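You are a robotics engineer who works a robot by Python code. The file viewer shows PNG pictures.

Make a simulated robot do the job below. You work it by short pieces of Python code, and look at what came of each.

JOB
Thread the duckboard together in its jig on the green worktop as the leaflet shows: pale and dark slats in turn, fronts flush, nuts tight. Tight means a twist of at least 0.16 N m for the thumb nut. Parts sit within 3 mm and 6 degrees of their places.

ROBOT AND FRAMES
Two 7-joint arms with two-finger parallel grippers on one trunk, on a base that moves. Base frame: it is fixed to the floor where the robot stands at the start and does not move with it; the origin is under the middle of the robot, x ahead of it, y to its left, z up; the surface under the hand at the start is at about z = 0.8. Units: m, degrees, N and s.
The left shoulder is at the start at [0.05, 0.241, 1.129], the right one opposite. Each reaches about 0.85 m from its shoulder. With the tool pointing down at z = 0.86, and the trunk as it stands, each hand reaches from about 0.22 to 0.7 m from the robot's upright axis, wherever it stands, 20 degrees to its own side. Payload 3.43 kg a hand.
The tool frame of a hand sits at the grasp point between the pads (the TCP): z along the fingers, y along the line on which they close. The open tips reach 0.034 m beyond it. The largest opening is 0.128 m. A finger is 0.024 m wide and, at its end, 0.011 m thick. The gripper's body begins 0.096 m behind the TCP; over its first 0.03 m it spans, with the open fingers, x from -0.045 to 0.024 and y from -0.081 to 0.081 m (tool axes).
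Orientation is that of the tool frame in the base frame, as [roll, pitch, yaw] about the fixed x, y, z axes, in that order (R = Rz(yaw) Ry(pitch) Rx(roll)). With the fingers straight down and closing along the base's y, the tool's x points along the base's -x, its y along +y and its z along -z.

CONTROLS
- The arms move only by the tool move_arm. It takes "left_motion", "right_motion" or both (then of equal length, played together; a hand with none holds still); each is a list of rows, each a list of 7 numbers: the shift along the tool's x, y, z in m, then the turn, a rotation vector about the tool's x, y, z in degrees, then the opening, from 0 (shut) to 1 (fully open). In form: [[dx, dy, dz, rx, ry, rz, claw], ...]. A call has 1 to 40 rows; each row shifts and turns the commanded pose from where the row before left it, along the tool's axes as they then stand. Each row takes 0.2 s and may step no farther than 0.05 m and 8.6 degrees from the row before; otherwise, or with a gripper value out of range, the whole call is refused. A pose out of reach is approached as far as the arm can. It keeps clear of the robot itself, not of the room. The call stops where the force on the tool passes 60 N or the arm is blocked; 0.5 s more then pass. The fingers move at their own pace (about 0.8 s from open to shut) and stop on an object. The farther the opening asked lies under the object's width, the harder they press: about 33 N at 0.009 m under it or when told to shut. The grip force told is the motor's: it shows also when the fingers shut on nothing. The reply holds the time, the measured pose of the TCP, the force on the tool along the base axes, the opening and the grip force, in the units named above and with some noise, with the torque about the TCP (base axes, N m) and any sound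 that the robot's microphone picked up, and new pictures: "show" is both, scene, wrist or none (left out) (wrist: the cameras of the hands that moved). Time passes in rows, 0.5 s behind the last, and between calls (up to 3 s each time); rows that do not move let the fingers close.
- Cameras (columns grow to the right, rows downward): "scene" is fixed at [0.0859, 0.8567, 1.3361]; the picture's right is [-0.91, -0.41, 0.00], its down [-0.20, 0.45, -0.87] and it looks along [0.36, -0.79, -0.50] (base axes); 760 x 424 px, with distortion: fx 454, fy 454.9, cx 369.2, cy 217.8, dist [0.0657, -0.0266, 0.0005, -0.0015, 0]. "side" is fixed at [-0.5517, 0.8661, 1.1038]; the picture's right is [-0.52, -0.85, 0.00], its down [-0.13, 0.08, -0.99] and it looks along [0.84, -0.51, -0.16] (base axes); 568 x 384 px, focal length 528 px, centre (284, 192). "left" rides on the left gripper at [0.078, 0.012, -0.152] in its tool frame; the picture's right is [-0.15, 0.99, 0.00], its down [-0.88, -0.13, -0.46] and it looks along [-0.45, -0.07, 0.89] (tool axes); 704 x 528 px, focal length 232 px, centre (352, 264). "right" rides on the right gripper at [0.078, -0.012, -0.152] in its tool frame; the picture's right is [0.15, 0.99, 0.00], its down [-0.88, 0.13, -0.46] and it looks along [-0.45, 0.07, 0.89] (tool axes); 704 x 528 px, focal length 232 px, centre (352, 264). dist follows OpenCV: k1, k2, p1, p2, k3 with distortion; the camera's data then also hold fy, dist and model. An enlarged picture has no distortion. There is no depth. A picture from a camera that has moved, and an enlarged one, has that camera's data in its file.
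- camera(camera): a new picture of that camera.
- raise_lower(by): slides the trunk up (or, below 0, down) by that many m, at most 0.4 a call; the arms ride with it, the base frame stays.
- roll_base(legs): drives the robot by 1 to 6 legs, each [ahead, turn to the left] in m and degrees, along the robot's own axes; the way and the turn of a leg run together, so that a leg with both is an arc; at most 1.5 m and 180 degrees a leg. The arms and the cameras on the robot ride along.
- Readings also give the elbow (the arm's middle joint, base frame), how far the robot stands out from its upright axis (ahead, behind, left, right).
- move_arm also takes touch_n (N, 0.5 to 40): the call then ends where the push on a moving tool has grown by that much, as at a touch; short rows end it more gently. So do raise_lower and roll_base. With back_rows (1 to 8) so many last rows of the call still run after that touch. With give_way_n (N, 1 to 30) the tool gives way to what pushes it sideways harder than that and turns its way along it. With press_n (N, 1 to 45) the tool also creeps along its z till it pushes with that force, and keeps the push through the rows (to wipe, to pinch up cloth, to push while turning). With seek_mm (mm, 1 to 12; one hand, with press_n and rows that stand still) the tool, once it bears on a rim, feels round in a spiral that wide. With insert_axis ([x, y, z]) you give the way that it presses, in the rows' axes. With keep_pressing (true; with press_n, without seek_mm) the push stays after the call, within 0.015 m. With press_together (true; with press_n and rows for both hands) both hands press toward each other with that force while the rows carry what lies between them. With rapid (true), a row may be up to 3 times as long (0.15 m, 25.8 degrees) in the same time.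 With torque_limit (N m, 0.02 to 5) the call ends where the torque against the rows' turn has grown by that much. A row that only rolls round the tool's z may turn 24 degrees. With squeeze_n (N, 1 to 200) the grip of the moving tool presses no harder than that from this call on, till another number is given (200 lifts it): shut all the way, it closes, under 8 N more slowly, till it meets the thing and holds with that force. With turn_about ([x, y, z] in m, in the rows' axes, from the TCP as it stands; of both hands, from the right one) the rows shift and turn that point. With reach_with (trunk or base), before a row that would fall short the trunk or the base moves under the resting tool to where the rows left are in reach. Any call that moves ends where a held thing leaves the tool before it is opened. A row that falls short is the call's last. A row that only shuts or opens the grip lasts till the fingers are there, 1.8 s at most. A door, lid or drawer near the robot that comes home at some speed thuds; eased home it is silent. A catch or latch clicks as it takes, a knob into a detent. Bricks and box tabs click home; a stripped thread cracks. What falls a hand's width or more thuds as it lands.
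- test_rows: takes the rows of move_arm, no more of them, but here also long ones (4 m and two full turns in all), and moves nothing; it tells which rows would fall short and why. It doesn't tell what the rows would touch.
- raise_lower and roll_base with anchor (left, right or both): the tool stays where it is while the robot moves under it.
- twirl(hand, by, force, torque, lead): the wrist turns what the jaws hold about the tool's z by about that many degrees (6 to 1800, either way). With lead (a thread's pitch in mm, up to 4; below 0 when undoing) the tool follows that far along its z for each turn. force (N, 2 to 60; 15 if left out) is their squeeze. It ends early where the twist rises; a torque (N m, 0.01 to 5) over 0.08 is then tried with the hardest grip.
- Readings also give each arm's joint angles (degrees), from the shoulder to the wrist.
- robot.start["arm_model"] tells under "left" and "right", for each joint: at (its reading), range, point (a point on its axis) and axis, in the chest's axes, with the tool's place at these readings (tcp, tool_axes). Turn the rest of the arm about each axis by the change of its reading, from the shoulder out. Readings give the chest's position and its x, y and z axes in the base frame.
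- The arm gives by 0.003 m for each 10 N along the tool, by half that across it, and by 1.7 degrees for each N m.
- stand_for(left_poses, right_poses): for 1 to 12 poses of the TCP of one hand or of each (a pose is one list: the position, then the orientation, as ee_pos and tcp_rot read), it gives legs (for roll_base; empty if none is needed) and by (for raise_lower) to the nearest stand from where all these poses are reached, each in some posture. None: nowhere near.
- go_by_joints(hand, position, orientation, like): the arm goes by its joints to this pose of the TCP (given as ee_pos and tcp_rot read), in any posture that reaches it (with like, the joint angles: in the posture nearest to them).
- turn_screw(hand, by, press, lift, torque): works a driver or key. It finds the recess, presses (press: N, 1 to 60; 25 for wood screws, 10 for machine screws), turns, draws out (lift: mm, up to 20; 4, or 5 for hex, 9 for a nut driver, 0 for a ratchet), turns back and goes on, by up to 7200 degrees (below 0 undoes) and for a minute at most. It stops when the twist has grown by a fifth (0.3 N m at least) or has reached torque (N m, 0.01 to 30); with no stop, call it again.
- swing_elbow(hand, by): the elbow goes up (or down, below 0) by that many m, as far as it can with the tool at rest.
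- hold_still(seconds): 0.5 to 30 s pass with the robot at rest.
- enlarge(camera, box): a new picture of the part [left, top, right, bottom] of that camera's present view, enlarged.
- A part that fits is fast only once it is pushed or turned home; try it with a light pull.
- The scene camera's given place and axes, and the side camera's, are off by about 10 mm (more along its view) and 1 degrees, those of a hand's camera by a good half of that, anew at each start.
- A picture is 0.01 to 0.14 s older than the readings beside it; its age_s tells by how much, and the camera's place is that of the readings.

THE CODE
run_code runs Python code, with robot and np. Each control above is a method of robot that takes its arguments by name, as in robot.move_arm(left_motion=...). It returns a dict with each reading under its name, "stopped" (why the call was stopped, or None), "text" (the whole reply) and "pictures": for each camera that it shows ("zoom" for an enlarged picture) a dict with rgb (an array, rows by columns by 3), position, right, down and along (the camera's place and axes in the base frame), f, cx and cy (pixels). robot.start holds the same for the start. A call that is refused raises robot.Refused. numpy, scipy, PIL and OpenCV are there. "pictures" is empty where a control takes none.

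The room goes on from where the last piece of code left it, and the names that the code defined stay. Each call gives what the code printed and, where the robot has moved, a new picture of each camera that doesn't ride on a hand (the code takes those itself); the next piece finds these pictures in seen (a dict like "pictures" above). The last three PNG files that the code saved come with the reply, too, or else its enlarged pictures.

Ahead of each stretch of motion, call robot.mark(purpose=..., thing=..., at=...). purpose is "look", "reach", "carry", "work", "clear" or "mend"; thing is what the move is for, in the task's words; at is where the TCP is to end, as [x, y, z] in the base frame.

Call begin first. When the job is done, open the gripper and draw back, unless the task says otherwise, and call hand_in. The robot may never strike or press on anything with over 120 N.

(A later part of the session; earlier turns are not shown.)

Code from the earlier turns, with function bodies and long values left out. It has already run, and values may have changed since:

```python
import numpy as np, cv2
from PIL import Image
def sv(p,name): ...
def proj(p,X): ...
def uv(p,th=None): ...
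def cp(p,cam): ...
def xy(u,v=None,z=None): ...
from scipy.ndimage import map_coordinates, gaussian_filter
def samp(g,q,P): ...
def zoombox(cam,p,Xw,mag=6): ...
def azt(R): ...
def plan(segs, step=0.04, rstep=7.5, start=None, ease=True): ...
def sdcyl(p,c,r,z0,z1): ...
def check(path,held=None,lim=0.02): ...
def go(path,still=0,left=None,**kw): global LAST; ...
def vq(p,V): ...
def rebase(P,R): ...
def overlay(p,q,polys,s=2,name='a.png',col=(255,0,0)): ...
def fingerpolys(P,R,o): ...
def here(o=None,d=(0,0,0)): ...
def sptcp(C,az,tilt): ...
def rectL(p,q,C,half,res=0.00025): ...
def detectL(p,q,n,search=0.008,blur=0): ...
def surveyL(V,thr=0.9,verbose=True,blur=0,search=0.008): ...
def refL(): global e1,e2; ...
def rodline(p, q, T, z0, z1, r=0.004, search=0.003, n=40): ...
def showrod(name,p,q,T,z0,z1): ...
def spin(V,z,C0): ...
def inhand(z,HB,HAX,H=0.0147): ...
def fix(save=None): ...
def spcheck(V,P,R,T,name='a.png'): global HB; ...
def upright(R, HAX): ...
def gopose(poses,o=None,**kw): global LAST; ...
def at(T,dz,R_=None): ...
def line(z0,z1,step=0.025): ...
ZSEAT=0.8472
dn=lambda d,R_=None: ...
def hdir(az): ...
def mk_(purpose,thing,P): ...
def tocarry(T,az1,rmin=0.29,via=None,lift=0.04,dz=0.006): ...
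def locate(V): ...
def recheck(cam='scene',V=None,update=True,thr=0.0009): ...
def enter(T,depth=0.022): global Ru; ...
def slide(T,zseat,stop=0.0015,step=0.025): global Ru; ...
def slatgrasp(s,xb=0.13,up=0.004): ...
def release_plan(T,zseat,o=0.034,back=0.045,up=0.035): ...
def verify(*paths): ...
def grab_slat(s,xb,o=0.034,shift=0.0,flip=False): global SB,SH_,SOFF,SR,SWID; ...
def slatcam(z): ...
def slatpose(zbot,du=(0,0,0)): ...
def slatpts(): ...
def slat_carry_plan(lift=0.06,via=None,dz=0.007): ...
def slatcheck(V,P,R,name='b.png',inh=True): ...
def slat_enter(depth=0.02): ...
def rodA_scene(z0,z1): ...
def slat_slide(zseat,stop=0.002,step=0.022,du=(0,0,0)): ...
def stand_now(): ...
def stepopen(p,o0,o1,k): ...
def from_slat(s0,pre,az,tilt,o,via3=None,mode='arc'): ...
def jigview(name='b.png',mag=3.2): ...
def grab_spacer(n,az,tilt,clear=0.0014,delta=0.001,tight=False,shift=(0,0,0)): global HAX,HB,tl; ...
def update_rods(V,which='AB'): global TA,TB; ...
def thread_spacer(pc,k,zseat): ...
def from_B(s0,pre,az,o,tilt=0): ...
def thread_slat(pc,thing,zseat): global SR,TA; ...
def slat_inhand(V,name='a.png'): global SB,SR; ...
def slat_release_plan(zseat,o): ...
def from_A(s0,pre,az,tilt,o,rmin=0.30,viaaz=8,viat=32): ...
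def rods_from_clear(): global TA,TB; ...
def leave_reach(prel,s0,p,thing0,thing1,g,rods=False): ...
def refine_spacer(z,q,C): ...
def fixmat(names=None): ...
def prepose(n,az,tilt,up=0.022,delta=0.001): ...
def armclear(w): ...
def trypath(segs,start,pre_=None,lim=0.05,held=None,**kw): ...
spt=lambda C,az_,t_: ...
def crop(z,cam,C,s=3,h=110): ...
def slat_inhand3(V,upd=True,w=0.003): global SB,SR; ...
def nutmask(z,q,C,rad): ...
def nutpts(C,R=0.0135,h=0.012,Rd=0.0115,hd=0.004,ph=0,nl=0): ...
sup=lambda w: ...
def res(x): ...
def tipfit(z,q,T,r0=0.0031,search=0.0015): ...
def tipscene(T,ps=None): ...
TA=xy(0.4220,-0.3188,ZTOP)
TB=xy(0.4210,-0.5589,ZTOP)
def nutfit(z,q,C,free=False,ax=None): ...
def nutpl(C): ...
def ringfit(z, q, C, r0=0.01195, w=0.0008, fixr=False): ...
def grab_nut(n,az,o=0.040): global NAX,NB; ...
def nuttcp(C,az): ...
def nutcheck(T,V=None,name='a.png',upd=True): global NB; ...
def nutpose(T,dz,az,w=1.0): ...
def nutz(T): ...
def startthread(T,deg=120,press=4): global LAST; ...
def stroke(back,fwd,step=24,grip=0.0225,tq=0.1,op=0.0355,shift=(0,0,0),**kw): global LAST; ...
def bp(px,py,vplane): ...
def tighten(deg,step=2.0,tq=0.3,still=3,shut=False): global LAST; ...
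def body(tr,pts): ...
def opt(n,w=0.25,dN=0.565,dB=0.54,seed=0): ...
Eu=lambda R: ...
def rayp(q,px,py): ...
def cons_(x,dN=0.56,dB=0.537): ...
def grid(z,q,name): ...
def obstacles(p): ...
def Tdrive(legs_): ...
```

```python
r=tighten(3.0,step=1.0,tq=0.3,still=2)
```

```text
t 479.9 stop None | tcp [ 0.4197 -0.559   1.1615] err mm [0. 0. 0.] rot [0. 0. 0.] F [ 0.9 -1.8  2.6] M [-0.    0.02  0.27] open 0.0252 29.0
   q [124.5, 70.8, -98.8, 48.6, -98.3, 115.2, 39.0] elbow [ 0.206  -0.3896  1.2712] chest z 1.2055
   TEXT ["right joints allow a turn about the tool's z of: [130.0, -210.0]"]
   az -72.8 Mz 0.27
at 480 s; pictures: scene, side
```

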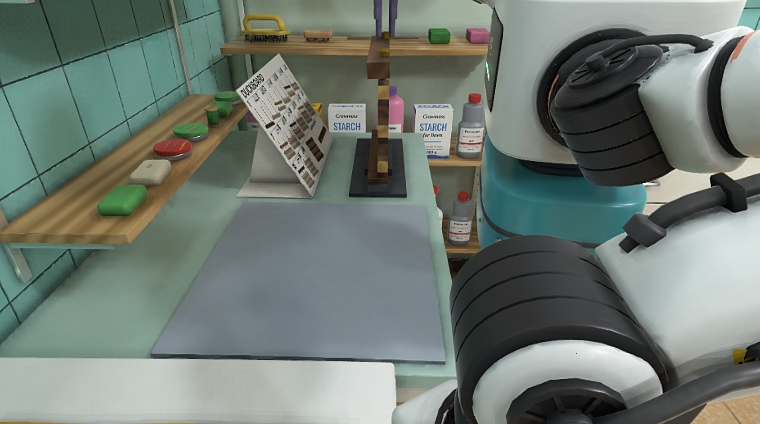

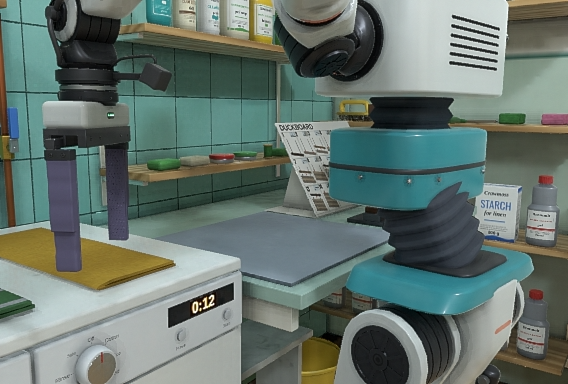

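```python
V,P,R=fix();rebase(P,R);az0,t0=azt(R);o=0.05
_obst3=obstacles
def obstacles(p):
    o=_obst3(p);o['nutB']=sdcyl(p,TB,0.014,1.122,1.140);return o
prel=np.r_[P,az0,t0,o][None];mid=xy(0.545,-0.40,1.192);endP=xy(0.59,-0.14,1.17)
p1=plan([(P+[0,0,0.024]-hdir(az0)*0.018,az0,0,None,'lin',0,0.6),(mid,az0+3,0,None,'lin')],start=(P,az0,t0,o),step=0.04)
p2=plan([(endP,-45,0,0.128,'lin')],start=(mid,az0+3,0,o),step=0.042);p2[:,5]=0.128
check(p1,lim=0.04);check(p2,lim=0.1);assert verify(prel,p1,p2)
mk_('clear','thumb nut',endP);r=go(np.vstack([prel,p1]));assert r['stopped'] is None
V,P,R=fix();rebase(P,R);VE=V;sv(V['p0'],'a.png')
z=zoombox('right',V['p0'],xy(0.43,-0.44,1.0),2.2);Image.fromarray(cv2.resize((255*(np.asarray(z['rgb'])/255)**0.75).astype(np.uint8),None,fx=2,fy=2,interpolation=cv2.INTER_CUBIC)).save('b.png')
ps=robot.camera(camera='scene')['pictures']['scene'];sv(zoombox('scene',ps,TA-[0,0,0.02]),'c.png')
```

```text
locate n 16 [ 0.74 -2.05  0.06] [-0.056 -0.046  0.079] rms 0.87
rebase [ 0.73 -0.27 -0.78] [ 0.08 -0.16  0.03]
rows 8 near: {'rB': (19.4, 1), 'stack': (14.0, 0), 'Wtop': (11.6, 0), 'nutB': (7.4, 1)}
rows 8 near: {'rA': (66.4, 2), 'stack': (52.2, 0), 'Wtop': (35.5, 0), 'nutA': (55.2, 2)}
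every row is in reach | reach 0.486 0.572
t 482.6 stop None | tcp [ 0.5463 -0.4006  1.1909] err mm [ 1.3 -0.6 -1.1] rot [-0.07  0.19 -0.83] F [-0.6 -0.6 -0.4] M [0.02 0.02 0.  ] open 0.05 0.2
   q [127.2, 54.4, -109.7, 59.2, -77.5, 110.5, 65.1] elbow [ 0.2712 -0.3535  1.3189] chest z 1.2052
   TEXT ["right joints allow a turn about the tool's z of: [110.0, -230.0]"]
locate n 14 [1.   0.13 1.51] [ 0.012 -0.01   0.021] rms 0.59
rebase [ 1.74 -0.7  -0.7 ] [-0.06  0.1  -0.75]
at 483 s; pictures: scene, side, a.png, b.png, c.png
```

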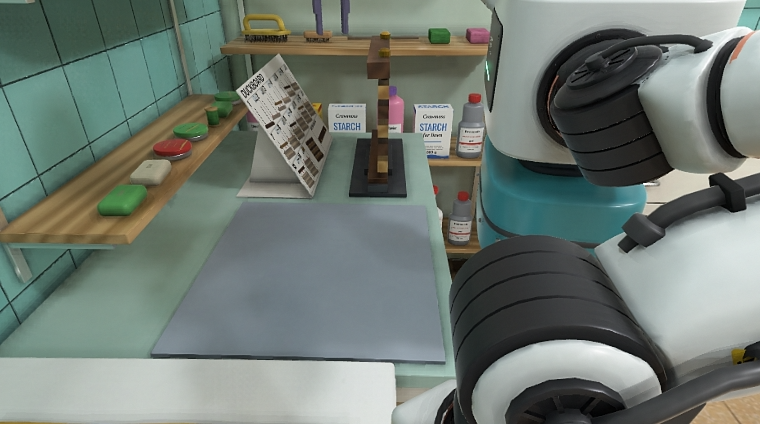

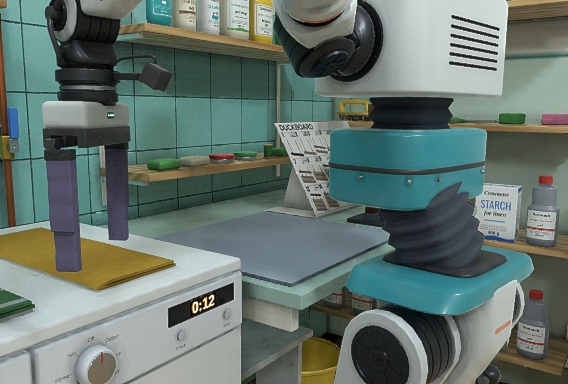

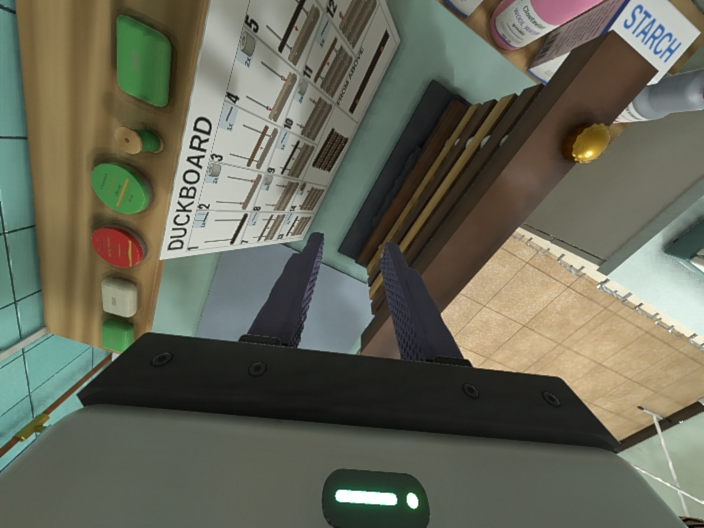

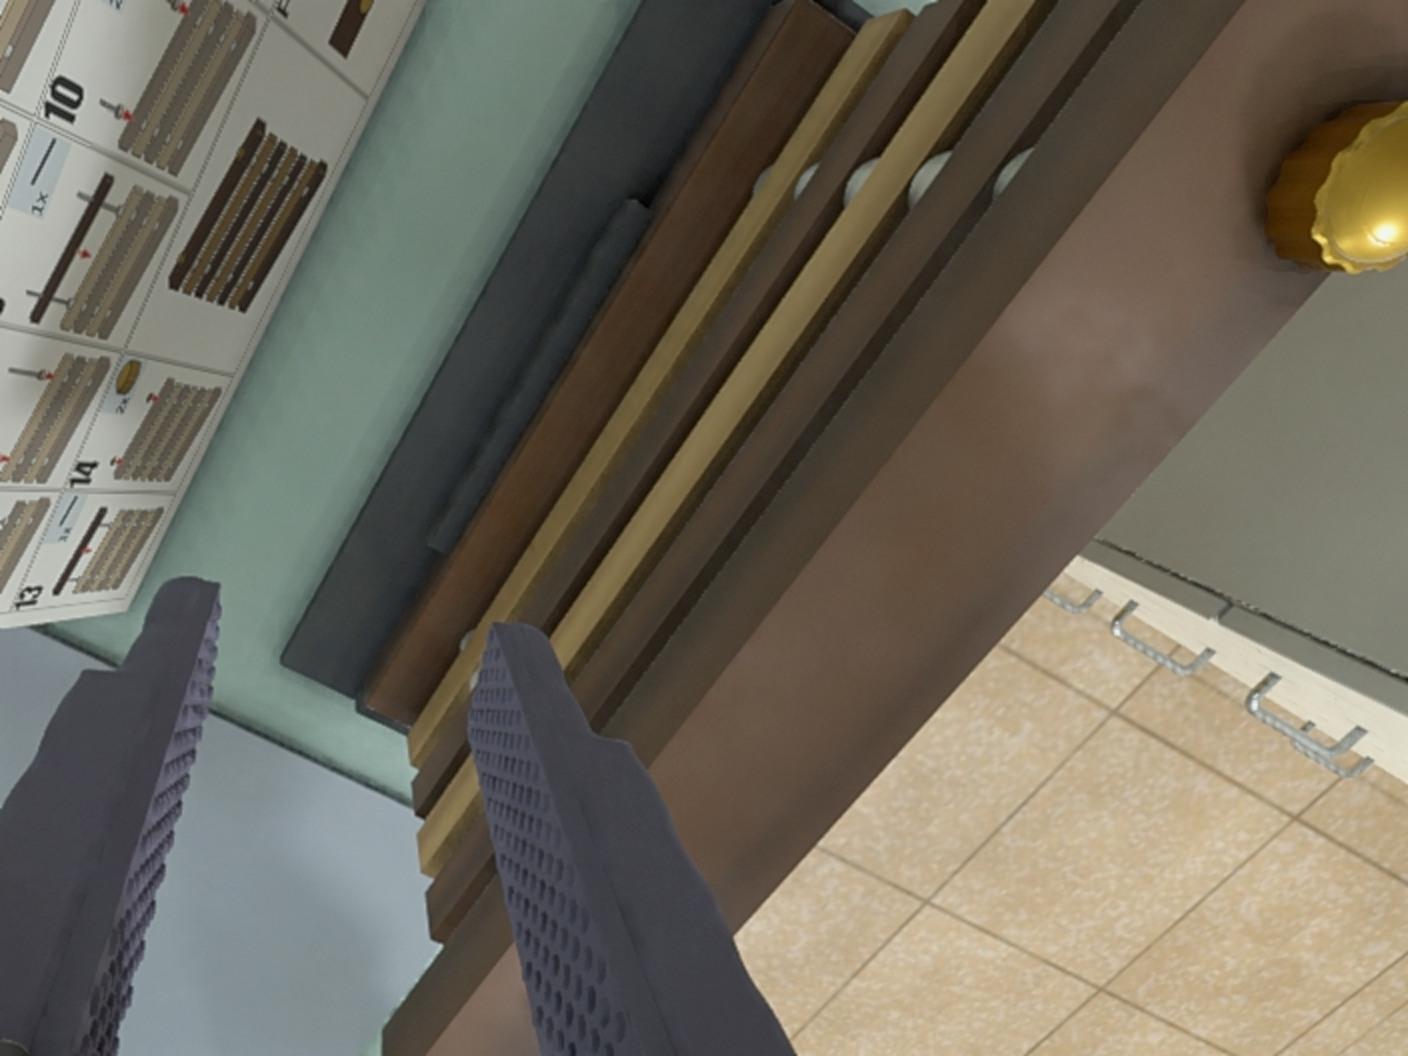

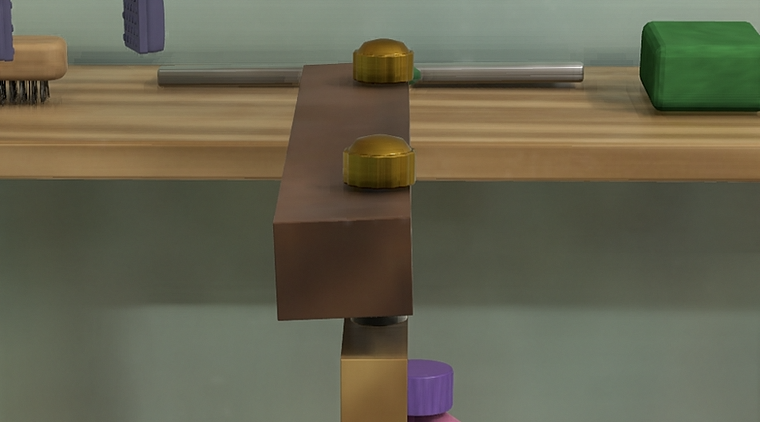

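```python
ps=robot.camera(camera='scene')['pictures']['scene'];vE=uv(TA)[1]+0.06;uF=uv(TA)[0]+0.0003-0.0125+0.0003
layers=[('base',ZSEAT-0.035,ZSEAT,0.05)]+[(n,ZSEAT+0.015+0.045*i,ZSEAT+0.045+0.045*i,0.025) for i,n in enumerate(['pale1','dark1','pale2','dark2','pale3'])]+[('top',ZSEAT+0.24,ZSEAT+0.275,0.05)]
ims=[]
for zc in(1.07,0.965,0.86):
    zs=zoombox('scene',ps,xy(0.43,vE,zc));qs=cp(zs,'scene');zz=dict(zs);zz['rgb']=255*(np.asarray(zs['rgb'])/255)**0.7
    pl=[np.array([xy(uF,vE,a),xy(uF+w,vE,a),xy(uF+w,vE,b),xy(uF,vE,b),xy(uF,vE,a)]) for n,a,b,w in layers]
    im=overlay(zz,qs,pl,3,None);u,v=(proj(qs,xy(0.433,vE,zc))*3).astype(int);ims.append(im[:,u-260:u+260])
    for n,a,b,w in layers:
        if not abs((a+b)/2-zc)<0.06: continue
        zz_=np.linspace(a+0.006,b-0.006,20);out=[]
        for u0 in(uF,uF+w):
            s=np.arange(-0.003,0.003,0.00002);Pp=np.array([[xy(u0+x,vE,z_) for x in s] for z_ in zz_])
            gg=np.sqrt(sum(gaussian_filter(samp(zs['rgb'][...,c].astype(np.float32),qs,Pp),(2,10),order=(0,1),mode='nearest')**2 for c in range(3))).mean(0);out.append(round(s[gg.argmax()]*1000,2))
        print(n,'front/back edge off mm',out)
h=min(i.shape[0] for i in ims);Image.fromarray(np.hstack([i[:h] for i in ims])).save('a.png')
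pl=[np.array([xy(uv(TB)[0]-0.0125+w,uv(TB)[1]-0.06,b),xy(uv(TA)[0]-0.0125+w,vE,b)]) for n,a,b,w in layers]+[np.array([xy(uv(TB)[0]-0.0125+w,uv(TB)[1]-0.06,a),xy(uv(TB)[0]-0.0125+w,uv(TB)[1]-0.06,b)]) for n,a,b,w in layers]
z=zoombox('right',VE['p0'],xy(0.435,-0.60,1.0),3.5);zz=dict(z);zz['rgb']=255*(np.asarray(z['rgb'])/255)**0.7;overlay(zz,vq(z,VE),pl,2,'b.png')
```

```text
dark2 front/back edge off mm [np.float64(0.84), np.float64(0.66)]
pale3 front/back edge off mm [np.float64(0.76), np.float64(0.86)]
top front/back edge off mm [np.float64(0.04), np.float64(0.0)]
dark1 front/back edge off mm [np.float64(0.44), np.float64(0.72)]
pale2 front/back edge off mm [np.float64(0.68), np.float64(0.6)]
dark2 front/back edge off mm [np.float64(0.8), np.float64(0.66)]
base front/back edge off mm [np.float64(-0.76), np.float64(0.22)]
pale1 front/back edge off mm [np.float64(0.68), np.float64(0.52)]
at 483 s; pictures: a.png, b.png
```

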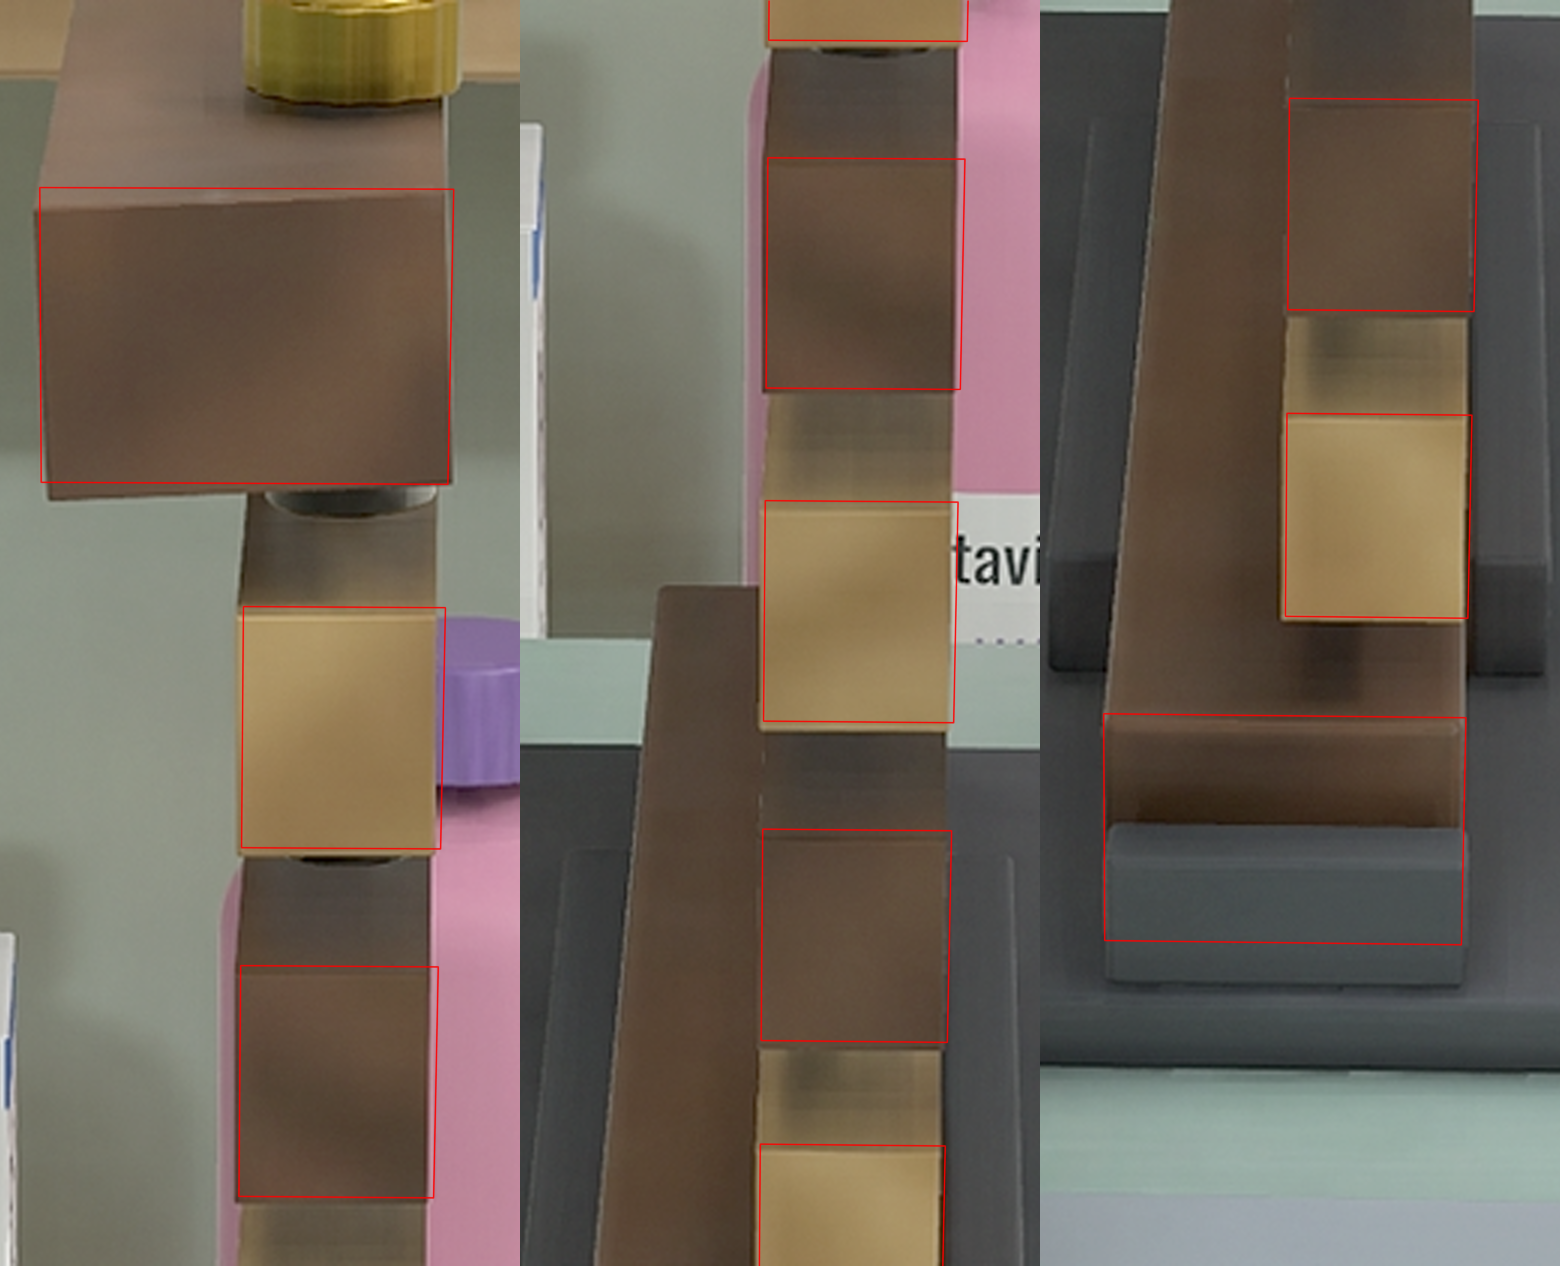

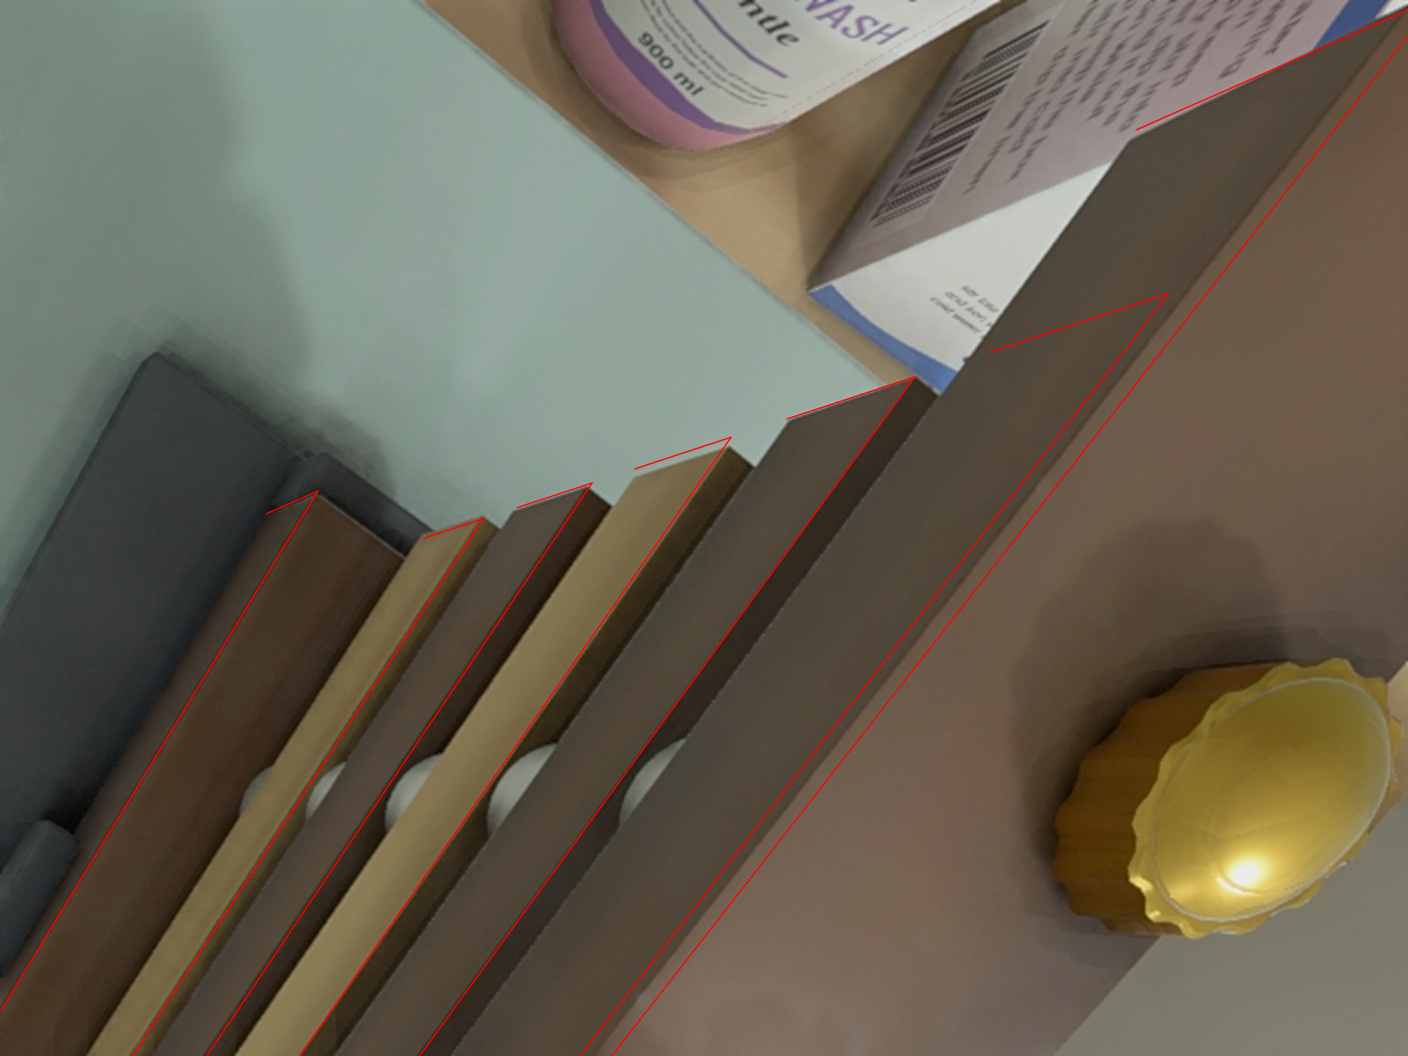

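```python
p2=plan([(endP,-45,0,0.128,'lin')],step=0.042);p2[:2,5]=0.05;p2[2:,5]=0.128
check(p2,lim=0.1);assert verify(p2)
mk_('clear','duckboard',endP);r=go(p2)
ps=robot.camera(camera='scene')['pictures']['scene'];sv(zoombox('scene',ps,xy(0.45,-0.3,0.98),2.2),'a.png');sv(robot.camera(camera='right')['pictures']['right'],'b.png')
```

```text
rows 8 near: {'stack': (62.4, 2), 'Wtop': (39.8, 2), 'nutA': (56.0, 2), 'rA': (67.1, 2)}
every row is in reach | reach 0.486 0.541
t 484.6 stop None | tcp [ 0.5909 -0.1397  1.1708] err mm [0.9 0.3 0.8] rot [0.07 0.35 0.1 ] F [ 0.5  0.3 -0.6] M [ 0.03 -0.01  0.01] open 0.128 0.1
   q [122.7, 36.5, -103.3, 81.0, -65.1, 100.9, 79.9] elbow [ 0.3431 -0.2925  1.344 ] chest z 1.2055
   TEXT ["right joints allow a turn about the tool's z of: [110.0, -250.0]"]
at 485 s; pictures: scene, side, a.png, b.png
```

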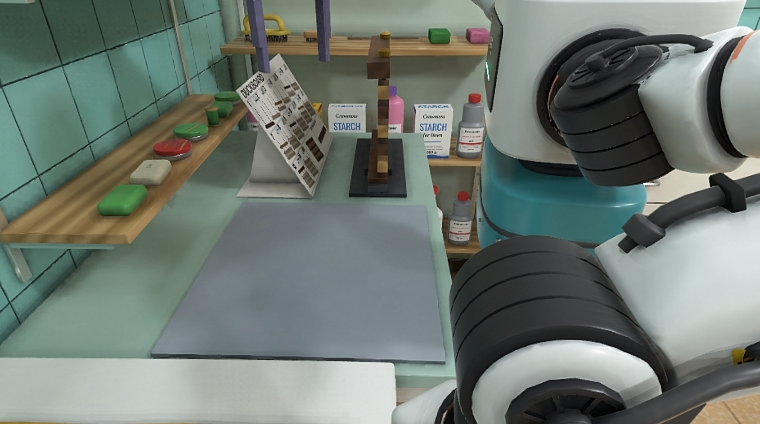

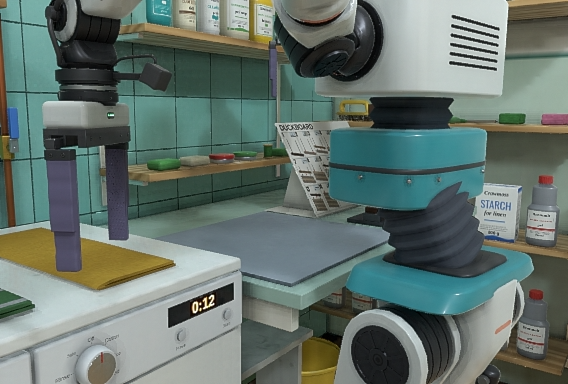

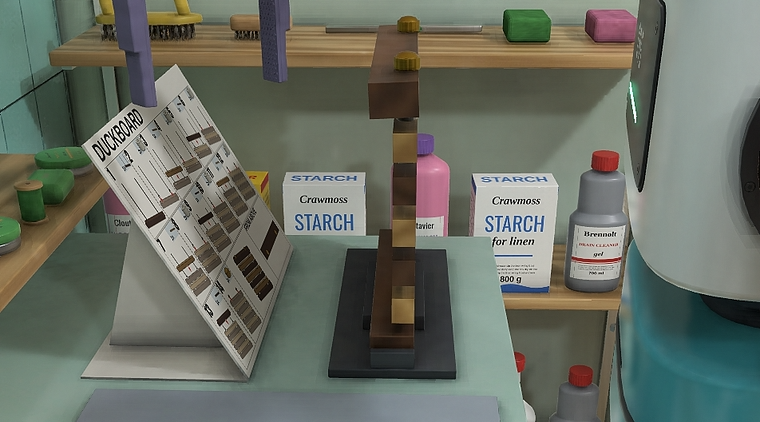

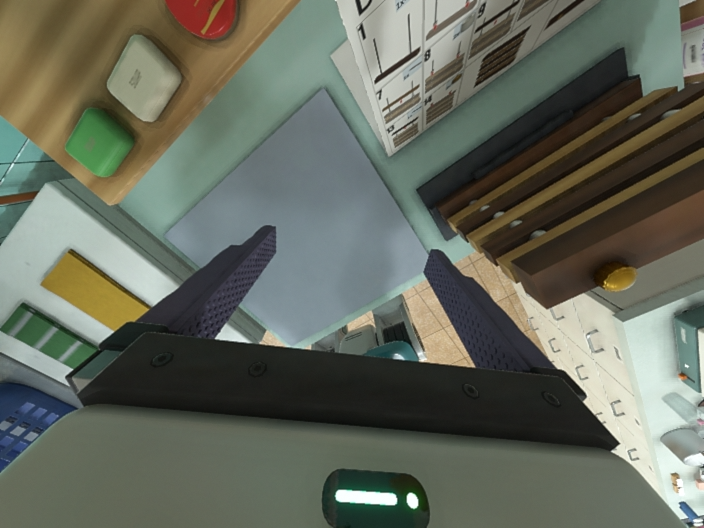

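Request:
hand_in()

```text
Handed in.
```

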